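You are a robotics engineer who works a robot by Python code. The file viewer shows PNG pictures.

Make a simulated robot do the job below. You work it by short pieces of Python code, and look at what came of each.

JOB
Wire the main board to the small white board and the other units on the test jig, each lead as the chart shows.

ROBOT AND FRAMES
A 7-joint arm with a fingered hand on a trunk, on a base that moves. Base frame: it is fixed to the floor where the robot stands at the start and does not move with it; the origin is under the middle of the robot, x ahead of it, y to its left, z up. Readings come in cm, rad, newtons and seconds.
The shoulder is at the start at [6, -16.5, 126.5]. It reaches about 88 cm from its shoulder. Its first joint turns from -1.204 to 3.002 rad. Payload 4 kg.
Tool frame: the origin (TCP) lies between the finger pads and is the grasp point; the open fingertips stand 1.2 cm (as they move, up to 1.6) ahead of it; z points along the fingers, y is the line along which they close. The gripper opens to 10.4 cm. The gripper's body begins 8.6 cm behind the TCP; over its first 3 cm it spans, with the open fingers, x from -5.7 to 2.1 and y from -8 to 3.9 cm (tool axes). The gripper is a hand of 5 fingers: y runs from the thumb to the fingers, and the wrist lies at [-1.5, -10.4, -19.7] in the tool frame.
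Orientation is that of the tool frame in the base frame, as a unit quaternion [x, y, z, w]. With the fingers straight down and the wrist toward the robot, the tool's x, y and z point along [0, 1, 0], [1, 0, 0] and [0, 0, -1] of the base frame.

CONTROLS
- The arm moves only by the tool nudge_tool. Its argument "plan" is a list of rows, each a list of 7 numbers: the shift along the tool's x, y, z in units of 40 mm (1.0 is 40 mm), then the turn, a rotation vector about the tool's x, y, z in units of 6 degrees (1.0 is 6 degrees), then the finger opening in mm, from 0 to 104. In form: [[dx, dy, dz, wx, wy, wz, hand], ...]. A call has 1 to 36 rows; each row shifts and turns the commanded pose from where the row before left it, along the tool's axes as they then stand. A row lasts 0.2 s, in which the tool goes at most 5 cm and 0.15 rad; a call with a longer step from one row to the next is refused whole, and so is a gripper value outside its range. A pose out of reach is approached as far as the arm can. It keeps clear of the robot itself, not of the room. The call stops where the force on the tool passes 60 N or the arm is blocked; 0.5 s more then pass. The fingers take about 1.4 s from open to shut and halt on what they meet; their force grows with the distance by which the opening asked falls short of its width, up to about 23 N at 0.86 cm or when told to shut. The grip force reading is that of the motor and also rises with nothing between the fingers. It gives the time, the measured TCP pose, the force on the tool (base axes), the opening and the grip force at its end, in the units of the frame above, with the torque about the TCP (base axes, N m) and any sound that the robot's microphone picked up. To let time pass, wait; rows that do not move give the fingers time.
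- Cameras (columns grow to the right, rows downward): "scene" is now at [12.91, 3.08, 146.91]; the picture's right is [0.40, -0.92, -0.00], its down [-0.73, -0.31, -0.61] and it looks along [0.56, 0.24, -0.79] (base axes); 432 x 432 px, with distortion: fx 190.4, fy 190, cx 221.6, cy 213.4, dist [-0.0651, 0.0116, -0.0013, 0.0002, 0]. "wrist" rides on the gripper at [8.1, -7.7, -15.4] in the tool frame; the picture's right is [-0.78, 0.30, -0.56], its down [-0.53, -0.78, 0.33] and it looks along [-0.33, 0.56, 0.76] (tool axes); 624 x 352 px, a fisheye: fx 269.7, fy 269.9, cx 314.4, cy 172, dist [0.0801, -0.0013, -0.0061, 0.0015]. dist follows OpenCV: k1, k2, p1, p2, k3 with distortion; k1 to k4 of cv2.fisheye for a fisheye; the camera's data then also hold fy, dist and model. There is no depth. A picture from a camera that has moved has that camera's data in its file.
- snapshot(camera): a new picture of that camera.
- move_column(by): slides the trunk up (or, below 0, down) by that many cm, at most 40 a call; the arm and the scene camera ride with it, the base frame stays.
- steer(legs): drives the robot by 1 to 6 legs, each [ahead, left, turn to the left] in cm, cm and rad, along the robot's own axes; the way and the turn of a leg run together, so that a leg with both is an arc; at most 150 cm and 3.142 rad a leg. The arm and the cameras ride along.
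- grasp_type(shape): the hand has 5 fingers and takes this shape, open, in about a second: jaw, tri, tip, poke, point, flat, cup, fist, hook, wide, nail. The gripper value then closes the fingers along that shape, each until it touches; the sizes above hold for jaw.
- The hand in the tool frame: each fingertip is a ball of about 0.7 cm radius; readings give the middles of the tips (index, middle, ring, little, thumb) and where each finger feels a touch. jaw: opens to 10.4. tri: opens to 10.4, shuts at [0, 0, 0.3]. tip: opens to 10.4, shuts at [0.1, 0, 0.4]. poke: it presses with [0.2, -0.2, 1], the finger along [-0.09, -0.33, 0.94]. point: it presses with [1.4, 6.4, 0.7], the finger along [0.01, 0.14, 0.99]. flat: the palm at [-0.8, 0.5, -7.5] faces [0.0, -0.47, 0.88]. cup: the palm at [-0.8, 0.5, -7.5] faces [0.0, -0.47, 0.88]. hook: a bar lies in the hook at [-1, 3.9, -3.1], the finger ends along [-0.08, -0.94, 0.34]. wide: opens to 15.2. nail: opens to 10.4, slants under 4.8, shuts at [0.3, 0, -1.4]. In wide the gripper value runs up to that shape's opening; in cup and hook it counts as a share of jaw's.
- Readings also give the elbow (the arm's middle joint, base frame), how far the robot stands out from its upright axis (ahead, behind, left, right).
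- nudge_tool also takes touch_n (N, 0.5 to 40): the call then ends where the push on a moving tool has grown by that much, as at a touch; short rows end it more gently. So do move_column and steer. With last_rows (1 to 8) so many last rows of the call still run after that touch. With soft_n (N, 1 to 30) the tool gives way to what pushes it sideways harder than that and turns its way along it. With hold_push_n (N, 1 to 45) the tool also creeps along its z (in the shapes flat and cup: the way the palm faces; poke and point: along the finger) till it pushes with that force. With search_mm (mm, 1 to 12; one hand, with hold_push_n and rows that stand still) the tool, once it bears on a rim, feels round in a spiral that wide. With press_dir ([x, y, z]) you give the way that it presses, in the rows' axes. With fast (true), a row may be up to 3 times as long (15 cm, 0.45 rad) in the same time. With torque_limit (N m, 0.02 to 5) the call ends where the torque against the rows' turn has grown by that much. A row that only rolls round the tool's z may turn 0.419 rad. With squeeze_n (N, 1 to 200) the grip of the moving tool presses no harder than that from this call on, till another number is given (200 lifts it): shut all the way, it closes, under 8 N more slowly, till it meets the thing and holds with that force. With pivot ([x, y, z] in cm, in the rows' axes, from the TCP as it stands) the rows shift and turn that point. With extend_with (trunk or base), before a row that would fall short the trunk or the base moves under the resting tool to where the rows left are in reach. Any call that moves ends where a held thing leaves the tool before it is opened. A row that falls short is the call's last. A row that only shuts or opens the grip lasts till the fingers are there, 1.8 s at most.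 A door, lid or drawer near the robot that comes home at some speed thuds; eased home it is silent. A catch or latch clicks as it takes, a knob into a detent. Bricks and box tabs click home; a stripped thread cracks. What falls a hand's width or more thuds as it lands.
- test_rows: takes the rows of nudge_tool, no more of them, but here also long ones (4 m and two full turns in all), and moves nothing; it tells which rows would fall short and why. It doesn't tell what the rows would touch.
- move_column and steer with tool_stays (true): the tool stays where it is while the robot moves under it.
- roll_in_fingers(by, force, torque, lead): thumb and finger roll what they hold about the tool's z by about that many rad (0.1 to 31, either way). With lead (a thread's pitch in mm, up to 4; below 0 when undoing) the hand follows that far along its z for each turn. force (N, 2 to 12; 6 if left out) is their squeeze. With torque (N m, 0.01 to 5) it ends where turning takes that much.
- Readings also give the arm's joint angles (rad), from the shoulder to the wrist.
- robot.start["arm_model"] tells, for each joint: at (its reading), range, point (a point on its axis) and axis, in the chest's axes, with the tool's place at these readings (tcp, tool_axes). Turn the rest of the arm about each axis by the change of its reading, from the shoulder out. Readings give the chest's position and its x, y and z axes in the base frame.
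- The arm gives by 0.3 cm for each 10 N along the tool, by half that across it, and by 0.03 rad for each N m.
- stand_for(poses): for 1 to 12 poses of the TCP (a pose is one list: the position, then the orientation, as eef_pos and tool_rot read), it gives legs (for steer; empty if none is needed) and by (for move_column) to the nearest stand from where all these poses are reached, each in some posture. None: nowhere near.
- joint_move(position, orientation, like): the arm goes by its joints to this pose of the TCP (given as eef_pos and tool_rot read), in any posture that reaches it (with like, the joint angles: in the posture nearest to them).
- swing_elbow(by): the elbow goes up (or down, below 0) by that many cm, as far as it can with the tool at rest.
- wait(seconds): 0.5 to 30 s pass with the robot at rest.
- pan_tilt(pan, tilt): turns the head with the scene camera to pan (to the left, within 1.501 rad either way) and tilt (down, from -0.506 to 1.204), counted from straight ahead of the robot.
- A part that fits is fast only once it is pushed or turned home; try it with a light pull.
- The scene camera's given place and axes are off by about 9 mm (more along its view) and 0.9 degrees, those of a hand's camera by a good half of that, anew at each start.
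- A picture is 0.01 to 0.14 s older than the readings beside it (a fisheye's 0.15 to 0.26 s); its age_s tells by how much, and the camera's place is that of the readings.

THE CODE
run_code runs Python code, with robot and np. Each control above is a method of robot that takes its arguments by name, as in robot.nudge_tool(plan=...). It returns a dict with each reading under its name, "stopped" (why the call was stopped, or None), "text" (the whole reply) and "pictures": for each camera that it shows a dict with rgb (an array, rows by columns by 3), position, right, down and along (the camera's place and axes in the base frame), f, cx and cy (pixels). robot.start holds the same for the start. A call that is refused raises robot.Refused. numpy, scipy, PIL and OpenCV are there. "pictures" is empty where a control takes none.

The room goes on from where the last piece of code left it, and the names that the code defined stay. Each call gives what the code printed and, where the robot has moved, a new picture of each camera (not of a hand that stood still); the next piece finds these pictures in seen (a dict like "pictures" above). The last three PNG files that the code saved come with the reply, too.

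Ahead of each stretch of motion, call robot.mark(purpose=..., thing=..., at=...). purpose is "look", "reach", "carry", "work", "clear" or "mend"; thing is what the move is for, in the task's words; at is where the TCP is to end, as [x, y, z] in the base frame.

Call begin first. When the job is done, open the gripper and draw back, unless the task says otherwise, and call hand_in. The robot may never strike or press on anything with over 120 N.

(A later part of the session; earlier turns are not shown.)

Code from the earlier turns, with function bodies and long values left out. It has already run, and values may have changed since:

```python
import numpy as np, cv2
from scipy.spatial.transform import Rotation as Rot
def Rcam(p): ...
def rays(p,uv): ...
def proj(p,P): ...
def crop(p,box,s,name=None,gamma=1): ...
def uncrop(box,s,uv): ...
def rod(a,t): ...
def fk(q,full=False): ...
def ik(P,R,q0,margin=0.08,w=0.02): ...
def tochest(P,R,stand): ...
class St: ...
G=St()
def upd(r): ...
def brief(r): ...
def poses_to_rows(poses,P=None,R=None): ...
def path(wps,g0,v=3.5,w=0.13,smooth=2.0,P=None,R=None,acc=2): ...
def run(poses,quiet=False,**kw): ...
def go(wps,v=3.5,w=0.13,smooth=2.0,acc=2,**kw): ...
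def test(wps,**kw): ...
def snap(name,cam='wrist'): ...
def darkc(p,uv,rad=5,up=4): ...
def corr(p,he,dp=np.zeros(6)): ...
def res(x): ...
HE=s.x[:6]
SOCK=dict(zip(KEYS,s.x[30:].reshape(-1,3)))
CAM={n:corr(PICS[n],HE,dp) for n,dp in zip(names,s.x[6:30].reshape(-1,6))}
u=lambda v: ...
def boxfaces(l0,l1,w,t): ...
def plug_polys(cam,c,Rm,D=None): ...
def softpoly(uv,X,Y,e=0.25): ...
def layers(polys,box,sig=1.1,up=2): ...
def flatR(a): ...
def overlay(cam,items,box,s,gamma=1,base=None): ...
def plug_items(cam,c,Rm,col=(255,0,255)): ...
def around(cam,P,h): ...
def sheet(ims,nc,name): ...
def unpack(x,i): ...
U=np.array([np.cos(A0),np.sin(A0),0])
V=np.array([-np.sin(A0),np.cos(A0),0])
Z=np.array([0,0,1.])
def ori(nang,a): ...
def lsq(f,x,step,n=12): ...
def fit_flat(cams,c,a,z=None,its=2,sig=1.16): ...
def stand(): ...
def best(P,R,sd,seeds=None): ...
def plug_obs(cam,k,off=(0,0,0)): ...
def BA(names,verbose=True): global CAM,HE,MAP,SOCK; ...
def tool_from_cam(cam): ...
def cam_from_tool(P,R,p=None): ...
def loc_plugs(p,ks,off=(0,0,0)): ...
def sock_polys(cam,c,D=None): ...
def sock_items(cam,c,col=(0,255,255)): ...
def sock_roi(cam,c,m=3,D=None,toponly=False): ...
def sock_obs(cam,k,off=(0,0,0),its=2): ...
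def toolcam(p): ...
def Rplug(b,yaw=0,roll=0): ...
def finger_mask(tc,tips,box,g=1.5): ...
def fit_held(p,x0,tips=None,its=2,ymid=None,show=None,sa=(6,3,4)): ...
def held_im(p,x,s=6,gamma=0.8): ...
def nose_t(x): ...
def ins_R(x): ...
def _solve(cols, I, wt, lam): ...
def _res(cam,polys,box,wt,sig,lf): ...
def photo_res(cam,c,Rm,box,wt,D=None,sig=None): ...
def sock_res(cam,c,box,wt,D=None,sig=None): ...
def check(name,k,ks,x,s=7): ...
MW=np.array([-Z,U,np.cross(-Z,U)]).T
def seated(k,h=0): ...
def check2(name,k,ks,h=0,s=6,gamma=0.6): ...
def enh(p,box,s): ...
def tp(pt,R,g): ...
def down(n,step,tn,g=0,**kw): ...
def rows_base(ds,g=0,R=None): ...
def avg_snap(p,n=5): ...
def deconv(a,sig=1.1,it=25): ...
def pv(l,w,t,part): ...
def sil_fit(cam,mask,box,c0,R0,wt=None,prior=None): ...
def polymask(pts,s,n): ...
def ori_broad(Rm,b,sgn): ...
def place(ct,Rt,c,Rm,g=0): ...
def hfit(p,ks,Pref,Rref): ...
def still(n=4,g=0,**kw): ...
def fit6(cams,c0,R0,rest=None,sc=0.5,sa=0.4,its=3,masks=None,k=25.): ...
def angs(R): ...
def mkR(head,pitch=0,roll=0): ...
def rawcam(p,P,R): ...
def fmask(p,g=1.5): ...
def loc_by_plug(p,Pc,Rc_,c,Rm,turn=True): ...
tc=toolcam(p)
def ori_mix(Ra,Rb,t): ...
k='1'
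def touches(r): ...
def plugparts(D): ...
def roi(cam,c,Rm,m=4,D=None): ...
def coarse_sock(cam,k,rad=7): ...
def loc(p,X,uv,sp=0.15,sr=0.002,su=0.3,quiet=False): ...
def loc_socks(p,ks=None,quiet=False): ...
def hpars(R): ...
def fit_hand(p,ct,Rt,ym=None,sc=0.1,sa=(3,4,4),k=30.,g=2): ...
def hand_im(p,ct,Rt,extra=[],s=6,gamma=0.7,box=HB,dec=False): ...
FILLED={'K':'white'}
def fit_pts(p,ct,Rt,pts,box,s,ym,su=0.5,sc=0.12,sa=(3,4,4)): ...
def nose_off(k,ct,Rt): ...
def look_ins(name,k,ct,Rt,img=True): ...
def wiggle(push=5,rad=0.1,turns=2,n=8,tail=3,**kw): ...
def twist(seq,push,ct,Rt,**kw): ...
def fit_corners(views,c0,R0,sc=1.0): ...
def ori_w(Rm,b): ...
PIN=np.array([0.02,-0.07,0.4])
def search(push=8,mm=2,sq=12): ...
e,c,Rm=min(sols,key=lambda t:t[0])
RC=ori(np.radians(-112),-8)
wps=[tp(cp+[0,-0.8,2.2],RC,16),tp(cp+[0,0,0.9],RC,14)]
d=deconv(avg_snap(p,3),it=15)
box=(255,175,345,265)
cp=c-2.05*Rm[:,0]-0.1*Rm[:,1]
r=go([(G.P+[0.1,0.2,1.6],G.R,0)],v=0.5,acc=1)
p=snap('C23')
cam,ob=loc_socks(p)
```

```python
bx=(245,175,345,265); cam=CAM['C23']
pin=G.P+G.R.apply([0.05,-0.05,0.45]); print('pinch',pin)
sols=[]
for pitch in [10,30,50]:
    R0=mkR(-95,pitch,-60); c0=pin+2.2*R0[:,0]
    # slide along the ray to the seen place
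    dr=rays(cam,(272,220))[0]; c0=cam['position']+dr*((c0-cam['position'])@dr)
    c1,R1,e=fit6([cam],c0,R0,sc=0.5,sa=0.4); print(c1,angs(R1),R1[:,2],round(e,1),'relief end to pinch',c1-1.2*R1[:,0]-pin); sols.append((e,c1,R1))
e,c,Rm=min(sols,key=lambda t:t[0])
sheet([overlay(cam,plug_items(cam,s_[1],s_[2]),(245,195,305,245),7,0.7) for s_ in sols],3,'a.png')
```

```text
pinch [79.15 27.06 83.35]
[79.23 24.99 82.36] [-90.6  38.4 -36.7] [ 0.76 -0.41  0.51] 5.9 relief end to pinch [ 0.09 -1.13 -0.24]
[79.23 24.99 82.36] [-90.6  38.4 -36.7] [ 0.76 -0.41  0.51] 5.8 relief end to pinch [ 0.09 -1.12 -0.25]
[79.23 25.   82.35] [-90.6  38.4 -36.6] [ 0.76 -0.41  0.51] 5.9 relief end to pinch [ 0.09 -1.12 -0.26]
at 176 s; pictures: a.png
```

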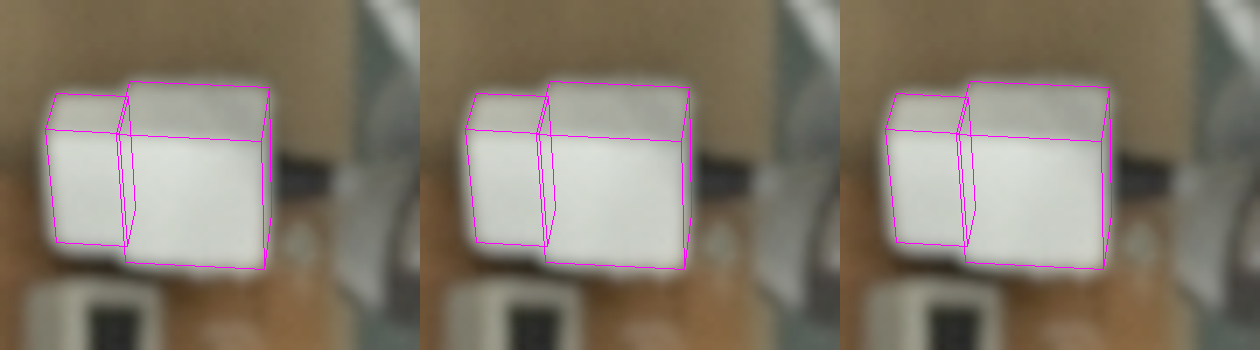

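```python
cs=[c+Rm@pv(1,a,b,'n') for a in (-1,1) for b in (-1,1)]; low=min(cs,key=lambda v:v[2]); dlt=SOCK[k]+0.1*U-0.2*Z-low; print(low,dlt)
r=go([(G.P+[dlt[0]*0.5,dlt[1]*0.5,0.6],G.R,0),(G.P+[dlt[0],dlt[1],0.5],G.R,0),(G.P+dlt,G.R,0)],v=0.5,acc=1,smooth=1,touch_n=2.5)
p=snap('C24'); cam,ob=loc_socks(p); G.P,G.R=tool_from_cam(cam); CAM['C24']=cam
c1,R1,e=fit6([cam],c+dlt,Rm,sc=0.4,sa=0.3); print(c1-SOCK[k],angs(R1),R1[:,2],e,min([c1+R1@pv(1,a,b,'n') for a in (-1,1) for b in (-1,1)],key=lambda v:v[2])-SOCK[k])
d=deconv(avg_snap(p,3),it=15)
sheet([overlay(cam,plug_items(cam,c1,R1)+sock_items(cam,SOCK[k]),(240,190,320,255),6,0.7,base=d),crop(d,(240,190,320,255),6,gamma=0.7)],2,'a.png')
```

```text
[79.46 24.35 80.93] [1.78 0.56 0.03]
t 177.6 | eef_pos [80.33, 27.29, 84.31] | tool_rot [-0.558, 0.827, 0.037, 0.056] | wrist_force [-0.9, -0.7, -0.2] | wrist_torque [0.01, -0.02, 0.02] | finger_gap 0.01 | grip_force 9.8 | joint angles [0.782, 0.665, -0.574, 1.361, 1.295, -1.292, -0.93] | elbow [97.52, -8.18, 98.32]
   >> stopped in row 6: the force on the tool changed by as much as was asked; the commanded pose now lies on the row's line, as far along as the tool got ["joints allow a turn about the tool's z of: [4.363, -2.094]", "stopped in row 6: the force on the tool changed by as much as was asked; the commanded pose now lies on the row's line, as far along as the tool got"]
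   err [-0.55 -0.34  0.47] [-0.12  0.08 -0.02]
loc d [0.08 0.07 0.09] {'2': 0.3, '3': 0.1, '4': 0.4, 'A': 0.2, 'B': 0.2}
[-0.6   0.26  1.89] [-90.5  36.9 -38.3] [ 0.77 -0.39  0.5 ] 5.95123182046745 [-0.39 -0.42  0.47]
at 178 s; pictures: scene, wrist, a.png
```

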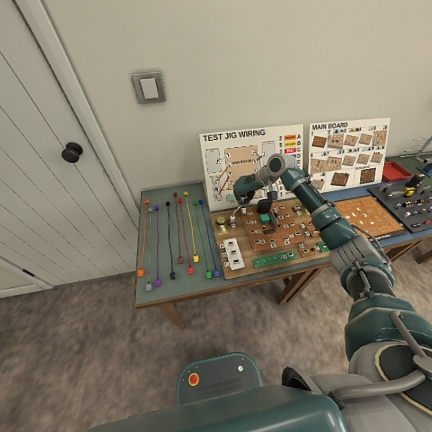

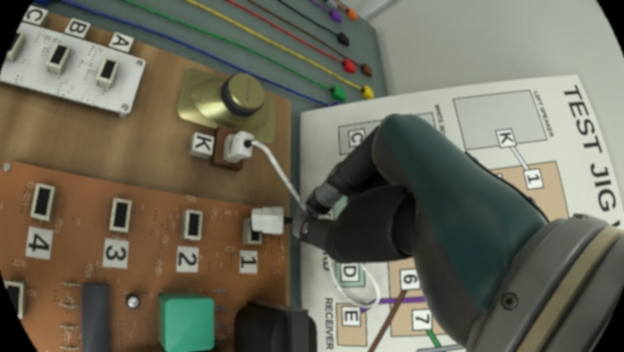

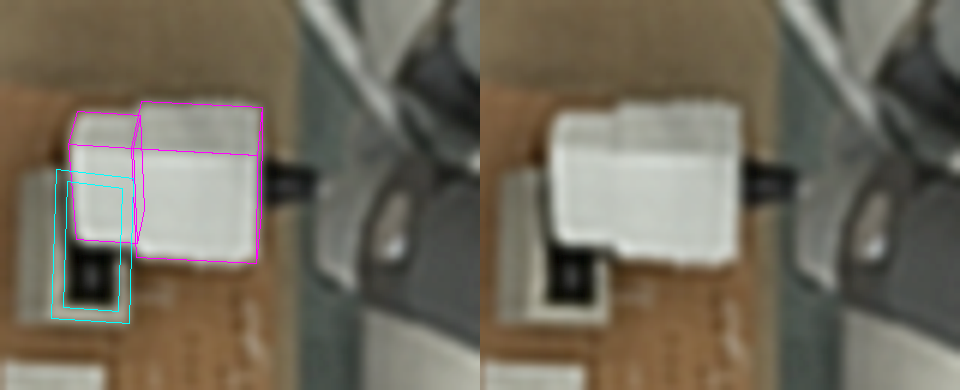

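```python
r=go([(G.P+[0.0,0.28,-0.7],G.R,0)],v=0.25,acc=1,touch_n=3)
r=run([(G.P,G.R,4),(G.P,G.R,8),(G.P,G.R,12),(G.P,G.R,14),(G.P,G.R,14)])
p=snap('C25'); cam,ob=loc_socks(p); G.P,G.R=tool_from_cam(cam); CAM['C25']=cam
c2,R2,e=fit6([cam],c1+[0,0.28,-0.7],R1,sc=0.4,sa=0.3); print(c2-SOCK[k],angs(R2),R2[:,2],e,min([c2+R2@pv(1,a,b,'n') for a in (-1,1) for b in (-1,1)],key=lambda v:v[2])-SOCK[k])
d=deconv(avg_snap(p,3),it=15)
sheet([overlay(cam,plug_items(cam,c2,R2)+sock_items(cam,SOCK[k]),(240,180,330,260),6,0.7,base=d),crop(d,(240,180,330,260),6,gamma=0.7)],2,'a.png')
```

```text
t 178.9 | eef_pos [80.27, 27.76, 83.67] | tool_rot [-0.559, 0.827, 0.037, 0.057] | wrist_force [0.2, -0.5, 0.9] | wrist_torque [0.01, -0.01, 0.01] | finger_gap 0.01 | grip_force 9.8 | joint angles [0.78, 0.654, -0.578, 1.339, 1.293, -1.281, -0.946] | elbow [97.33, -8.05, 98.23]
   >> None ["joints allow a turn about the tool's z of: [4.363, -1.92]"]
   err [-0.08  0.15  0.03] [-0.08  0.04  0.06]
t 180.9 | eef_pos [80.29, 27.79, 83.66] | tool_rot [-0.559, 0.827, 0.037, 0.056] | wrist_force [-0.7, 0.8, 0.7] | wrist_torque [0.0, 0.0, 0.01] | finger_gap 1.46 | grip_force 0.1 | joint angles [0.782, 0.654, -0.578, 1.337, 1.293, -1.283, -0.948] | elbow [97.07, -7.99, 98.07]
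   >> None ['mean force: [-0.14, -0.06, 0.03]', "joints allow a turn about the tool's z of: [4.363, -1.92]"]
   err [ 0.02  0.03 -0.01] [-0.06  0.09  0.  ]
loc d [ 0.03  0.08 -0.04] {'2': 0.2, '3': 0.1, '4': 0.3, 'A': 0.2, 'B': 0.2}
[-0.69  0.53  1.24] [-90.8  29.9 -40.4] [ 0.74 -0.34  0.58] 5.943840179389707 [-0.46 -0.32 -0.07]
at 181 s; pictures: scene, wrist, a.png
```

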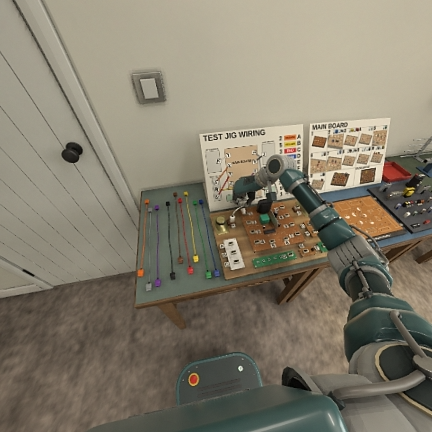

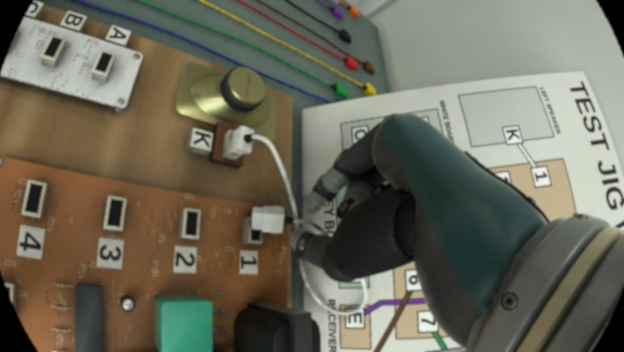

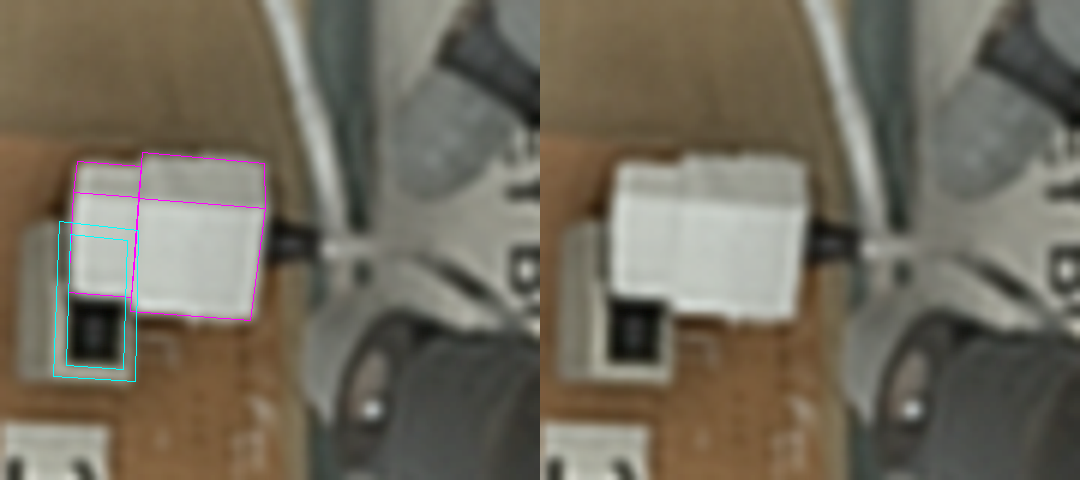

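```python
RB=ori_broad(R2,50,-1)
if RB.apply([0,0,1.])[2]>-0.6: RB=ori_broad(R2,-50,-1)
print(RB.as_matrix().T,RB.inv().apply(R2[:,0]))
t=c2-0.05*R2[:,0]; zb=RB.apply([0,0,1.])
wps=[(G.P+[0,-0.3,2.2],G.R,16),tp(t-3.2*zb+[0.3,-0.3,0.6],RB,18),tp(t-1.5*zb,RB,18)]
print(test(wps+[tp(t,RB,18)])[:100])
robot.mark(purpose="mend",thing="white lead, grip the plug on its broad faces",at=t.tolist())
r=go(wps,v=0.9,w=0.11,smooth=1.5,touch_n=4)
p=snap('C26'); cam,ob=loc_socks(p); G.P,G.R=tool_from_cam(cam); CAM['C26']=cam
c3,R3,e=fit6([cam,CAM['C25']],c2,R2,sc=0.4,sa=0.3,masks=[fmask(p),None]); print(c3-SOCK[k],angs(R3),R3[:,2],e)
d=deconv(avg_snap(p,3),it=15); box=(262,180,342,260)
sheet([overlay(cam,plug_items(cam,c3,R3)+sock_items(cam,SOCK[k]),box,6,0.7,base=d),crop(d,box,6,gamma=0.7)],2,'a.png')
```

```text
[[-0.44 -0.9   0.03]
 [-0.74  0.34 -0.58]
 [ 0.51 -0.28 -0.82]] [0.77 0.   0.64]
every row is in reach
fingertips at the last pose, as now bent (base frame): [[79.3, 25.9, 81.6], [7
t 184.3 | eef_pos [79.56, 25.99, 83.97] | tool_rot [-0.51, 0.806, -0.263, 0.145] | wrist_force [0.1, -0.3, -0.1] | wrist_torque [0.0, 0.05, 0.02] | finger_gap 1.76 | grip_force 0.1 | joint angles [1.082, 0.433, -0.897, 1.068, 1.009, -1.707, -0.661] | elbow [89.96, -0.44, 102.71]
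   >> None ["joints allow a turn about the tool's z of: [2.793, -0.524]"]
   err [ 0.11 -0.06  0.03] [0.12 0.24 0.07]
loc d [0.03 0.13 0.07] {'2': 0.2, '3': 0.1, 'A': 0.1, 'B': 0.2}
[-0.7   0.59  1.17] [-91.6  31.4 -39.1] [ 0.73 -0.37  0.58] 9.61568894918371
at 184 s; pictures: scene, wrist, a.png
```

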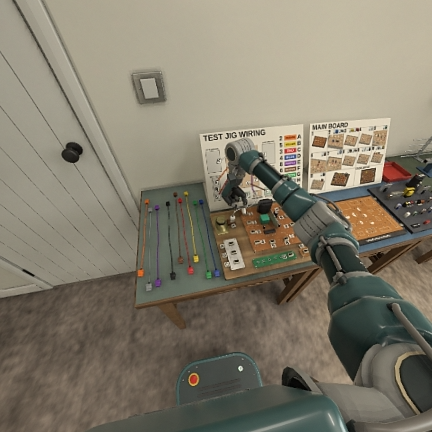

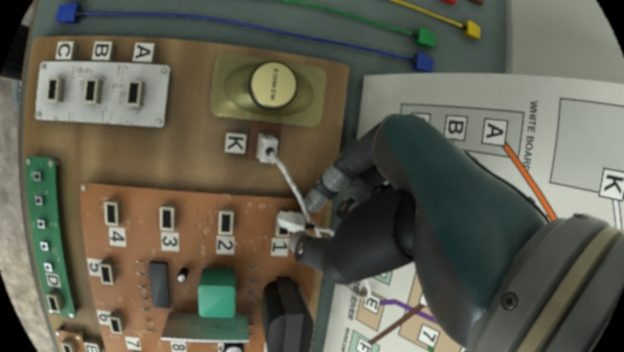

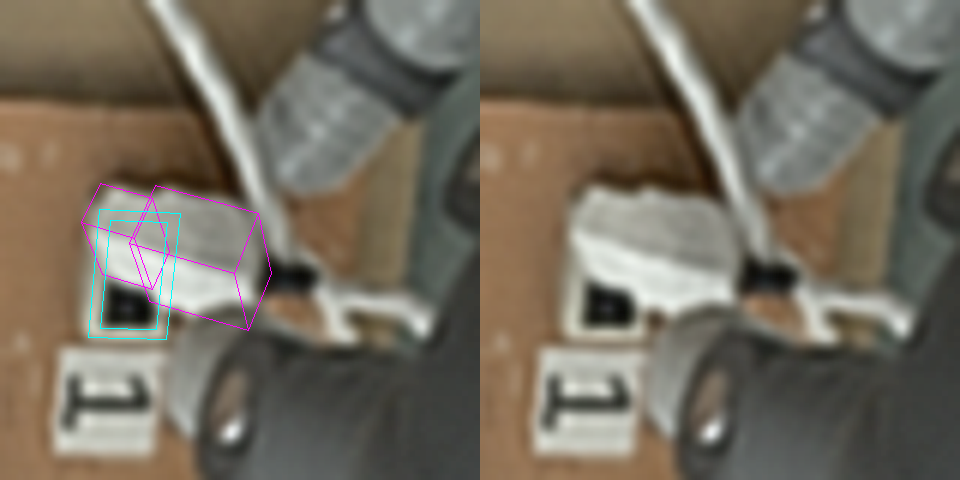

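```python
t=c3-0.0*R3[:,0]; pin=G.P+G.R.apply(PIN)
r=go([tp(pin+[0.15,0,-0.3],RB,27),tp(t+[-0.25,0.4,0.1],RB,27),tp(t,RB,24)],v=0.35,w=0.11,smooth=1.5,touch_n=4)
p=snap('C27'); cam,ob=loc_socks(p); G.P,G.R=tool_from_cam(cam); CAM['C27']=cam
c4,R4,e=fit6([cam],c3,R3,sc=0.2,sa=0.15,masks=[fmask(p)]); print(c4-SOCK[k],angs(R4),R4[:,2],e, G.R.inv().apply(c4-G.P))
d=deconv(avg_snap(p,3),it=15); box=(262,180,342,260)
sheet([overlay(cam,plug_items(cam,c4,R4)+sock_items(cam,SOCK[k]),box,6,0.7,base=d),crop(d,box,6,gamma=0.7)],2,'a.png')
```

```text
t 186.3 | eef_pos [80.0, 25.62, 82.54] | tool_rot [-0.51, 0.804, -0.267, 0.148] | wrist_force [0.1, 0.2, 0.3] | wrist_torque [-0.01, -0.01, -0.01] | finger_gap 2.63 | grip_force 0.0 | joint angles [1.058, 0.443, -0.901, 1.07, 1.0, -1.686, -0.67] | elbow [90.29, -0.92, 102.21]
   >> None ["joints allow a turn about the tool's z of: [1.92, -0.524]"]
   err [-0.2  -0.03 -0.08] [-0.14 -0.3   0.21]
loc d [ 0.09  0.08 -0.06] {'2': 0.1, '3': 0.1, 'A': 0.1, 'B': 0.1}
[-0.89  0.55  1.75] [-93.3  24.8 -44.6] [ 0.76 -0.31  0.58] 14.144790103921611 [ 0.17 -0.37 -0.2 ]
at 186 s; pictures: scene, wrist, a.png
```

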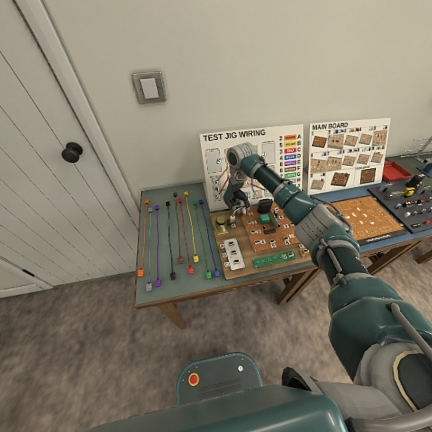

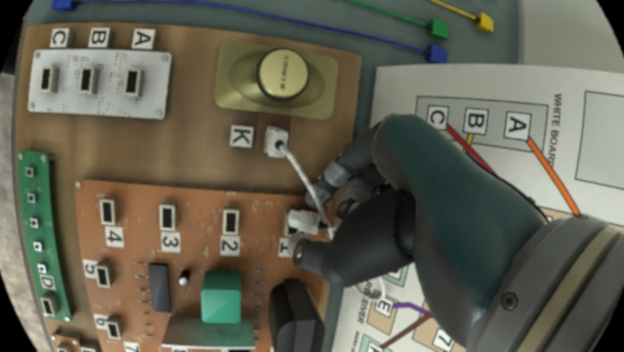

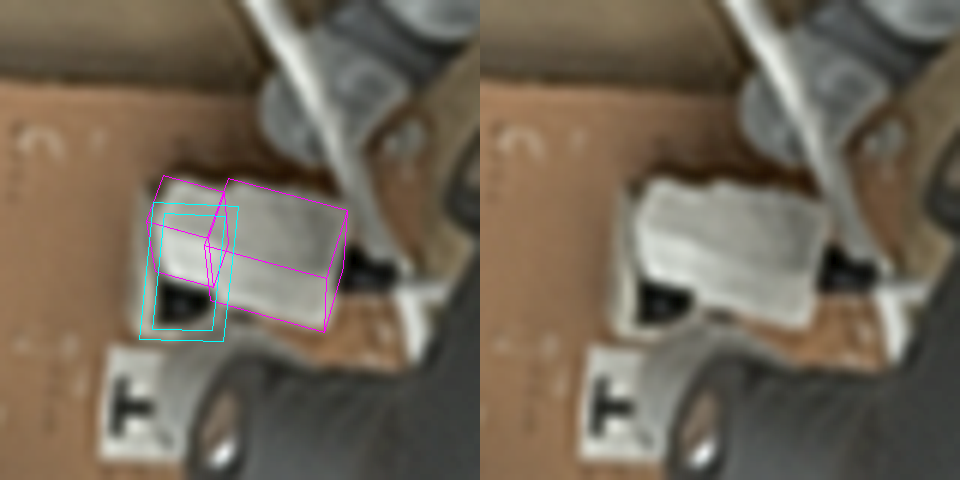

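```python
print(proj(cam,c3),proj(cam,c4)); ct=G.R.inv().apply(c3-G.P); Rt=G.R.inv().as_matrix()@R3; print(ct,Rt.T)
r=upd(robot.nudge_tool(plan=[[0,0,0,0,0,0,0]],squeeze_n=9)); G.g=0; brief(r); print(r['fingertips'])
robot.mark(purpose="mend",thing="white lead, plug into socket 1",at=(SOCK[k]+2*Z).tolist())
ct[1]=-0.1
wps=[place(ct,Rt,c3+[0,0,0.9],R3),place(ct,Rt,seated(k,1.5),MW)]
print(test(wps)[:60])
r=go(wps,v=0.6,w=0.1,smooth=1.5,touch_n=5); print(r['fingertips'])
p=snap('C28'); cam,ob=loc_socks(p); G.P,G.R=tool_from_cam(cam); CAM['C28']=cam
d=deconv(avg_snap(p,3),it=15); box=(262,190,332,250)
sheet([overlay(cam,plug_items(tc,ct,Rt)+sock_items(cam,SOCK[k]),box,7,0.7,base=d),crop(d,box,7,gamma=0.7)],2,'a.png')
```

```text
[[305.78 222.14]] [[307.69 222.36]]
[ 0.03 -0.16  0.35] [[ 0.76  0.03  0.65]
 [-0.65 -0.02  0.76]
 [ 0.03 -1.    0.  ]]
t 188.2 | eef_pos [79.99, 25.63, 82.55] | tool_rot [-0.51, 0.804, -0.267, 0.148] | wrist_force [-0.1, -0.6, 1.0] | wrist_torque [0.04, 0.01, 0.01] | finger_gap 0.84 | grip_force 9.1 | joint angles [1.058, 0.443, -0.901, 1.07, 1.0, -1.686, -0.67] | elbow [90.29, -0.92, 102.21]
   >> None ['mean force: [0.1, 0.1, 0.07]', 'touch: [[0.12, 0.44, 0.26], -, -, -, [0.1, -0.47, 0.21]]', "joints allow a turn about the tool's z of: [1.92, -0.524]"]
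[[0.02, 0.9, 0.35], [-0.89, -0.46, -5.29], [-2.46, -0.68, -6.06], [-3.56, -0.83, -6.58], [-0.1, -1.15, 0.13]]
every row is in reach
fingertips at the last pose, as now be
t 191.9 | eef_pos [81.02, 24.88, 83.75] | tool_rot [-0.036, 0.908, -0.003, 0.418] | wrist_force [0.1, -0.4, 0.6] | wrist_torque [-0.04, 0.02, 0.02] | finger_gap 0.84 | grip_force 8.9 | joint angles [0.843, 0.527, -1.115, 1.651, -0.045, -1.724, 0.457] | elbow [92.81, -5.74, 96.79]
   >> None ['touch: [[0.1, 0.33, 0.28], -, -, -, [0.13, -0.49, 0.22]]', "joints allow a turn about the tool's z of: [2.094, -2.443]"]
   err [ 0.13 -0.12  0.15] [-0.4   0.14 -0.23]
[[0.02, 0.9, 0.35], [-0.75, -0.22, -5.81], [-2.51, -0.48, -6.55], [-3.74, -0.44, -7.0], [-0.1, -1.15, 0.13]]
loc d [0. 0. 0.] {}
at 192 s; pictures: scene, wrist, a.png
```

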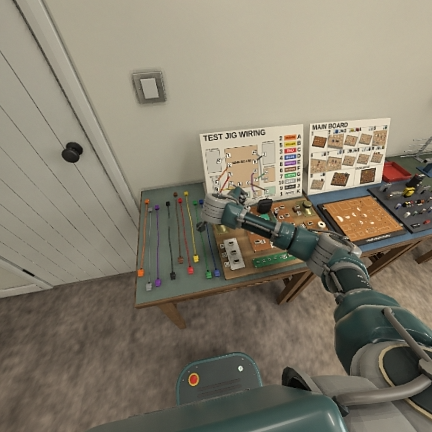

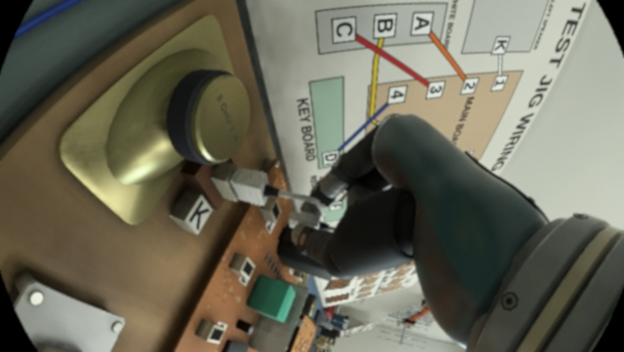

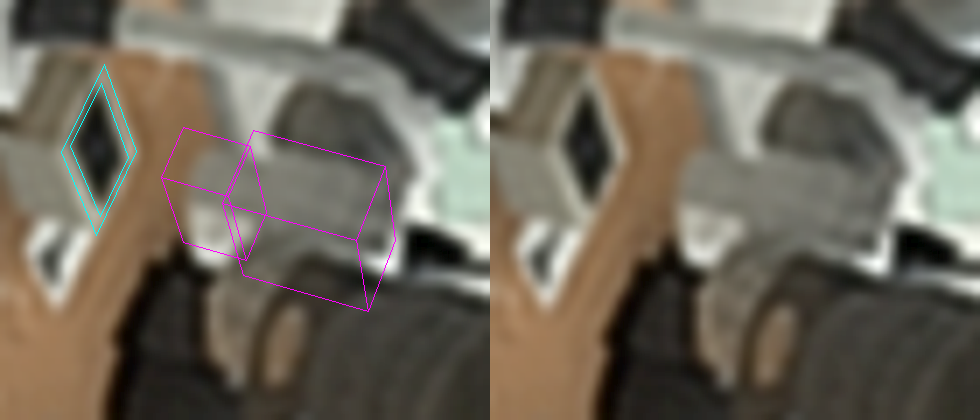

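```python
ct,Rt=fit_pts(p,ct,Rt,[(pv(1,-1,-1,'n'),(204,152)),(pv(1,-1,1,'n'),(188,198)),(pv(1,1,1,'n'),(204,258)),(pv(0.3,0,0,'r'),(432,250)),(pv(-1,-1,-1,'b'),(402,182))],box,7,-0.1,sc=0.2,sa=(5,4,6))
def manual_loc(p,ks,prior):
    ob={k:sock_obs(prior,k)[0] for k in ks}; cam=loc(p,[SOCK[k] for k in ob],list(ob.values()),sp=0.12)
    print({k:(proj(cam,SOCK[k])[0]-ob[k]).round(1).tolist() for k in ob}); return cam
cam=manual_loc(p,['1','2','3'],corr(p,HE)); G.P,G.R=tool_from_cam(cam)
robot.mark(purpose="work",thing="white lead, plug into socket 1",at=place(ct,Rt,seated(k),MW)[0].tolist())
r=run(path([place(ct,Rt,seated(k,1.05),MW)],0,v=0.3,w=0.05,acc=1)+[place(ct,Rt,seated(k,h),MW) for h in [0.92]+list(np.arange(0.82,-0.3,-0.08))],touch_n=2.5)
p=snap('C29'); cam=manual_loc(p,['2','3'],corr(p,HE)); G.P,G.R=tool_from_cam(cam); print(nose_off(k,ct,Rt))
d=deconv(avg_snap(p,3),it=15)
sheet([overlay(cam,plug_items(tc,ct,Rt)+sock_items(cam,SOCK[k]),box,7,0.7,base=d),crop(d,box,7,gamma=0.7)],2,'a.png')
```

```text
held [-0.25 -0.09  0.34] [ 50.   -1.8 -87.3] nose [ 0.81 -0.13  1.23] [-0.3 -0.4 -0.6  0.4  0.3 -0.1 -0.2  0.8  0.7 -0.7]
loc n 3 d [0.11 0.03 0.01] [-0.06 -0.01  0.02]
{'1': [-0.2, -0.0], '2': [-0.0, 0.1], '3': [0.2, -0.0]}
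t 194.9 | eef_pos [80.61, 25.09, 82.53] | tool_rot [0.002, 0.906, 0.017, 0.422] | wrist_force [0.0, 0.3, 1.3] | wrist_torque [0.03, 0.02, -0.02] | finger_gap 0.83 | grip_force 8.8 | joint angles [0.819, 0.492, -1.133, 1.606, -0.133, -1.731, 0.543] | elbow [91.74, -5.69, 95.85]
   >> stopped in row 12: the force on the tool changed by as much as was asked; the commanded pose now lies on the row's line, as far along as the tool got ['touch: [[0.08, 0.33, 0.26], -, -, -, [0.05, -0.46, 0.2]]', "joints allow a turn about the tool's z of: [1.92, -2.443]", "stopped in row 12: the force on the tool changed by as much as was asked; the commanded pose now lies on the row's line, as far along as the tool got"]
   err [-0.11  0.1   0.88] [ 0.06  0.04 -0.07]
loc n 2 d [ 0.08 -0.03  0.07] [-0.   -0.02 -0.01]
{'2': [-0.0, 0.1], '3': [0.0, -0.1]}
[ 0.04  0.1  -0.15]
at 195 s; pictures: scene, wrist, a.png
```

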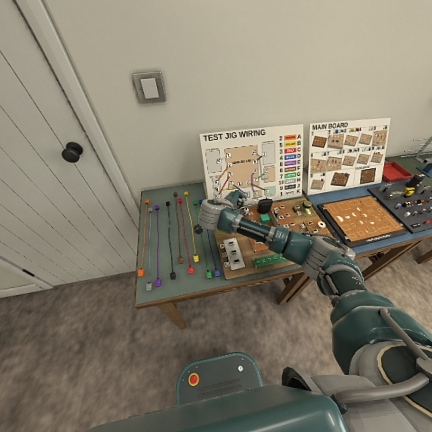

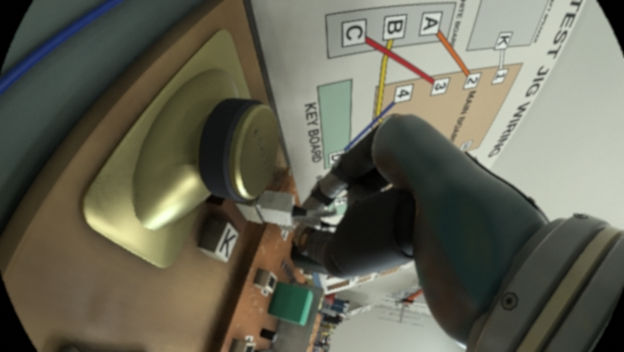

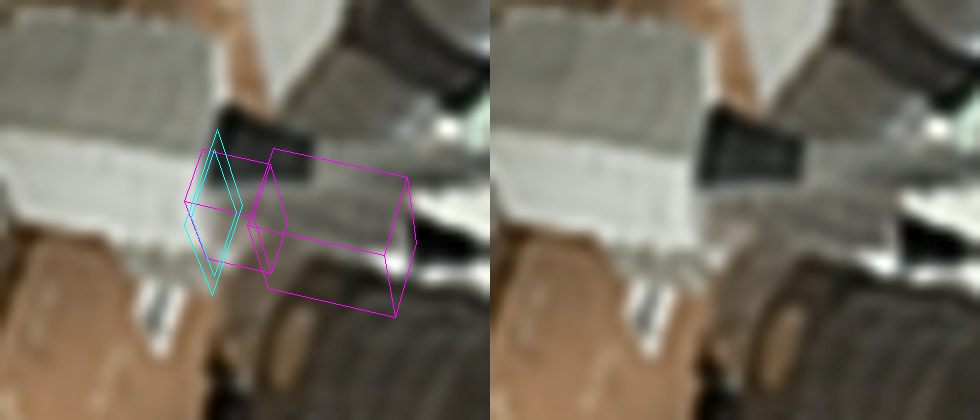

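```python
def swing(axis,deg,pt,push,n=None,tail=2,**kw):
    n=n or int(np.ceil(abs(deg)/4.5)); P,R=G.P,G.R; c=P+R.apply(pt); poses=[(P,R,0)]*2
    for i in range(1,n+1):
        Q=Rot.from_rotvec(np.radians(deg*i/n)*np.array(axis)); poses.append((c+Q.apply(P-c),Q*R,0))
    poses+=[poses[-1]]*tail
    dn=G.R.inv().apply([0,0,-1.]).tolist()
    r=upd(robot.nudge_tool(plan=poses_to_rows(poses),hold_push_n=push,press_dir=dn,**kw)); brief(r); print(r['fingertips']); return r
pt=np.array([0.07,-0.08,0.23])
r=swing(V,27,pt,4,squeeze_n=6)
Q=Rot.from_rotvec([0,np.radians(-27),0]).as_matrix(); ct_p=pt+Q@(ct-pt); Rt_p=Q@Rt; print(hpars(Rt_p))
p=snap('C30'); cam,ob=loc_socks(p); G.P,G.R=tool_from_cam(cam); print(nose_off(k,ct_p,Rt_p))
d=deconv(avg_snap(p,3),it=15)
sheet([overlay(cam,plug_items(tc,ct_p,Rt_p)+sock_items(cam,SOCK[k]),box,7,0.7,base=d),crop(d,box,7,gamma=0.7)],2,'a.png')
```

```text
t 197.0 | eef_pos [80.64, 25.18, 82.22] | tool_rot [0.003, 0.98, 0.008, 0.2] | wrist_force [1.8, -1.1, 4.2] | wrist_torque [0.01, -0.02, -0.04] | finger_gap 0.84 | grip_force 6.2 | joint angles [0.719, 0.613, -0.853, 1.723, 0.197, -1.517, 0.614] | elbow [95.86, -9.07, 96.03]
   >> None ['mean force: [1.7, -0.48, 4.84]', 'touch: [[0.12, 0.33, 0.27], -, -, -, [0.0, -0.49, 0.34]]', "joints allow a turn about the tool's z of: [2.618, -2.793]"]
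[[0.02, 0.9, 0.35], [-0.83, -0.15, -5.9], [-2.47, -0.41, -6.55], [-3.74, -0.44, -7.0], [-0.09, -1.12, 0.18]]
[ 23.   -1.8 -87.3]
loc d [0. 0. 0.] {}
[-0.17 -0.04 -0.43]
at 197 s; pictures: scene, wrist, a.png
```

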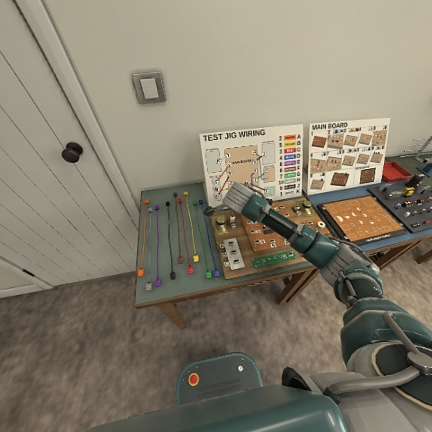

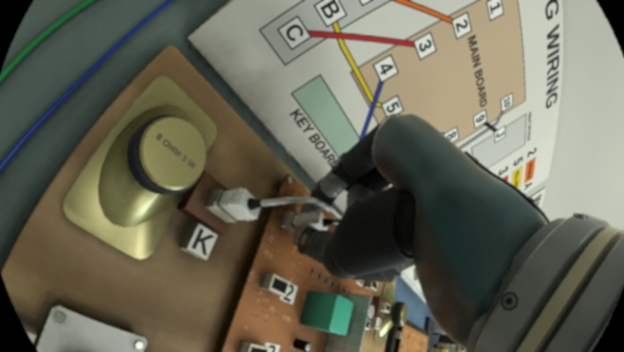

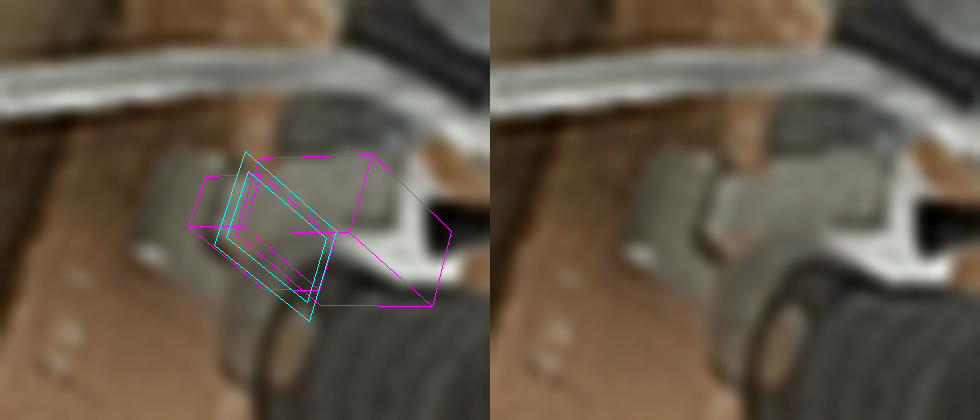

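```python
r=search(8,3,11)
p=snap('C31'); cam=manual_loc(p,['2'],corr(p,HE)); G.P,G.R=tool_from_cam(cam); print(nose_off(k,ct_p,Rt_p))
d=deconv(avg_snap(p,3),it=15)
sheet([overlay(cam,plug_items(cam,seated(k),MW)+sock_items(cam,SOCK[k]),box,7,0.7,base=d),crop(d,box,7,gamma=0.7)],2,'a.png')
```

```text
t 213.4 | eef_pos [80.73, 24.96, 81.75] | tool_rot [0.002, 0.98, 0.011, 0.198] | wrist_force [-1.4, 2.3, 6.0] | wrist_torque [0.0, -0.02, 0.0] | finger_gap 0.75 | grip_force 11.4 | joint angles [0.693, 0.611, -0.836, 1.73, 0.182, -1.508, 0.611] | elbow [95.64, -9.61, 94.96]
   >> None ['mean force: [0.51, 0.26, 5.98]', 'touch: [[0.11, 0.48, 0.39], -, -, -, [0.06, -0.35, 0.14]]', "joints allow a turn about the tool's z of: [2.793, -2.967]", 'the tool went since the first touch: [0.0, -0.21, -0.47]']
[[0.02, 0.9, 0.35], [-0.83, -0.15, -5.9], [-2.47, -0.41, -6.55], [-3.74, -0.44, -7.0], [0.14, -0.97, 0.22]]
loc n 1 d [ 0.08 -0.04  0.08] [-0.   -0.03 -0.01]
{'2': [0.0, 0.0]}
[-0.04 -0.16 -0.78]
at 213 s; pictures: scene, wrist, a.png
```

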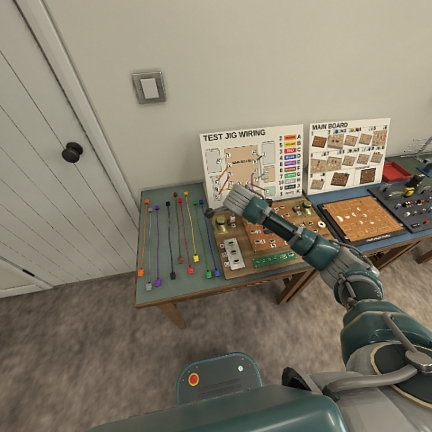

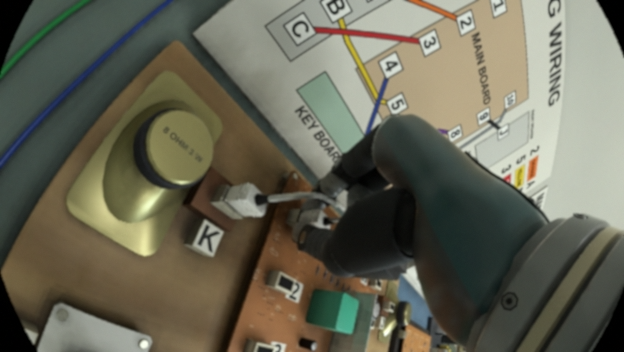

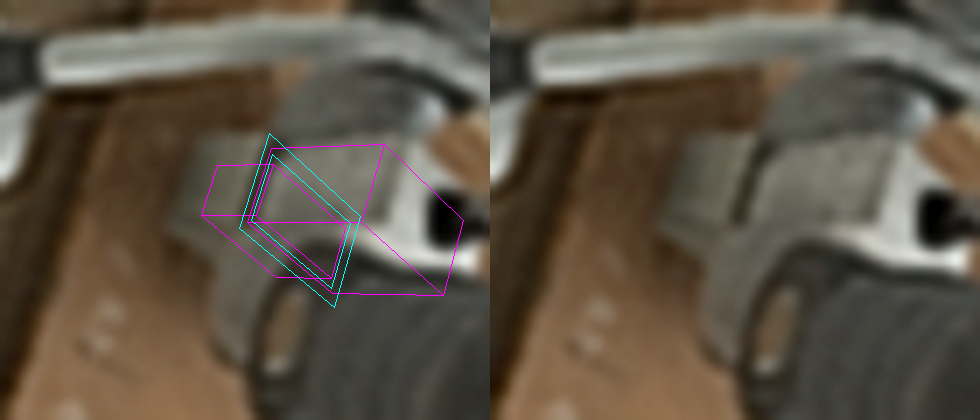

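```python
dn=G.R.inv().apply([0,0,-1.]).tolist()
r=upd(robot.nudge_tool(plan=rows_base([0.05*V-0.02*U]*2+[0*Z]*7),hold_push_n=13,press_dir=dn,squeeze_n=16)); brief(r); print(r['fingertips'])
p=snap('C32'); cam=manual_loc(p,['2'],corr(p,HE)); G.P,G.R=tool_from_cam(cam); print(nose_off(k,ct_p,Rt_p))
d=deconv(avg_snap(p,3),it=15)
sheet([overlay(cam,plug_items(cam,seated(k),MW)+sock_items(cam,SOCK[k]),box,7,0.7,base=d),crop(d,box,7,gamma=0.7)],2,'a.png')
```

```text
t 215.4 | eef_pos [80.68, 24.78, 81.46] | tool_rot [0.002, 0.98, 0.012, 0.199] | wrist_force [-0.8, -2.1, 12.0] | wrist_torque [0.01, -0.01, -0.03] | finger_gap 0.68 | grip_force 15.4 | joint angles [0.691, 0.606, -0.84, 1.716, 0.175, -1.496, 0.613] | elbow [95.48, -9.37, 94.96]
   >> None ['mean force: [-0.5, -1.06, 11.6]', 'touch: [[0.09, 0.54, 0.33], -, -, -, [-0.14, -0.48, 0.24]]', "joints allow a turn about the tool's z of: [2.618, -2.793]", 'heard: snap']
[[0.11, 0.75, 0.35], [-0.83, -0.15, -5.9], [-2.47, -0.41, -6.55], [-3.74, -0.44, -7.0], [-0.06, -0.87, 0.2]]
loc n 1 d [-0.06  0.05 -0.05] [0.01 0.02 0.01]
{'2': [-0.0, -0.0]}
[-0.21 -0.08 -1.12]
at 215 s; pictures: scene, wrist, a.png
```

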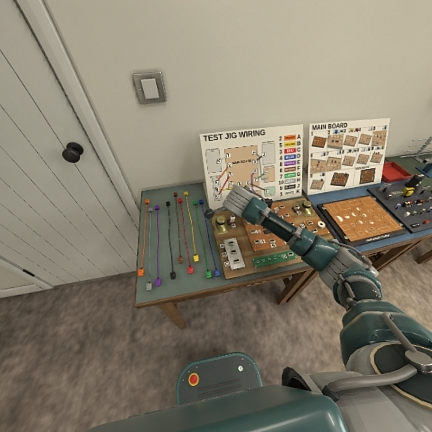

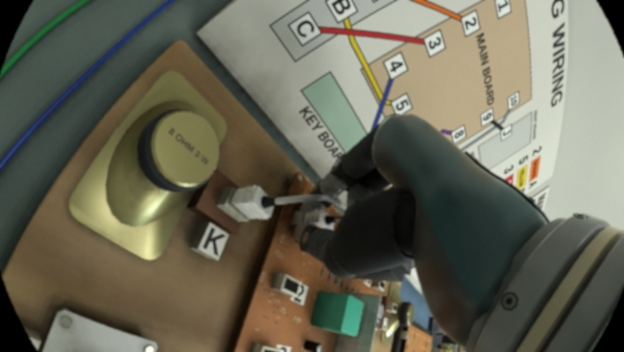

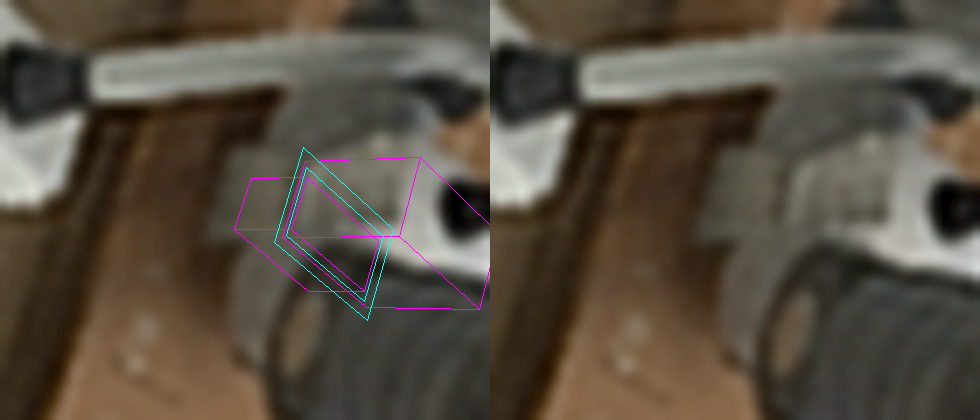

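```python
def pull(label):
    robot.mark(purpose="work",thing=label+", light pull",at=(G.P+0.1*Z).tolist())
    f0=G.r['wrist_force'][2]; n=int(np.ceil((max(f0,0)*0.035+0.35)/0.1))
    r=upd(robot.nudge_tool(plan=rows_base([0.1*Z]*n+[0*Z]*2),touch_n=max(f0,0)+4)); brief(r); return r
r=pull("white lead in socket 1"); FILLED['1']='white'
robot.mark(purpose="clear",thing="white lead, plug in socket 1",at=(G.P+[0,-2,9]).tolist())
P0,R0=G.P,G.R
r=run([(P0,R0,16)]*2+path([(P0+[0,0,1.2],R0,24),(P0+[-0.5,0.3,3.5],R0,50),(P0+[-1,-1,7],R0,50),(P0+[-1,-4,10],R0,40)],16,v=1.0,smooth=1.5),touch_n=4)
p=snap('C33'); cam,ob=loc_socks(p); G.P,G.R=tool_from_cam(cam)
d=deconv(avg_snap(p,3),it=15); box=around(cam,(seated('K')+seated('1'))/2,60)
overlay(cam,plug_items(cam,seated('1'),MW)+plug_items(cam,seated('K'),MW),box,5,0.7,base=d).save('a.png')
```

```text
t 217.7 | eef_pos [80.7, 25.02, 81.58] | tool_rot [0.002, 0.98, 0.012, 0.198] | wrist_force [-1.8, 1.4, 2.2] | wrist_torque [0.02, 0.02, 0.01] | finger_gap 0.62 | grip_force 16.2 | joint angles [0.688, 0.609, -0.834, 1.724, 0.176, -1.499, 0.611] | elbow [95.4, -9.38, 95.46]
   >> None ['mean force: [-1.27, 0.83, 2.71]', 'touch: [[0.09, 0.55, 0.2], -, -, -, [-0.05, -0.49, 0.31]]', "joints allow a turn about the tool's z of: [2.793, -2.793]"]
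t 223.9 | eef_pos [79.77, 20.83, 91.52] | tool_rot [0.002, 0.98, 0.012, 0.198] | wrist_force [0.3, 0.3, 0.4] | wrist_torque [-0.01, -0.01, 0.02] | finger_gap 4.06 | grip_force 0.0 | joint angles [0.773, 0.635, -0.754, 1.979, 0.274, -1.801, 0.571] | elbow [96.35, -8.01, 97.44]
   >> None ["joints allow a turn about the tool's z of: [0.349, -3.84]"]
   err [ 0.07 -0.19 -0.06] [-0.  0.  0.]
loc d [0.25 0.09 0.01] {'A': 0.0, 'B': 0.0}
at 224 s; pictures: scene, wrist, a.png
```

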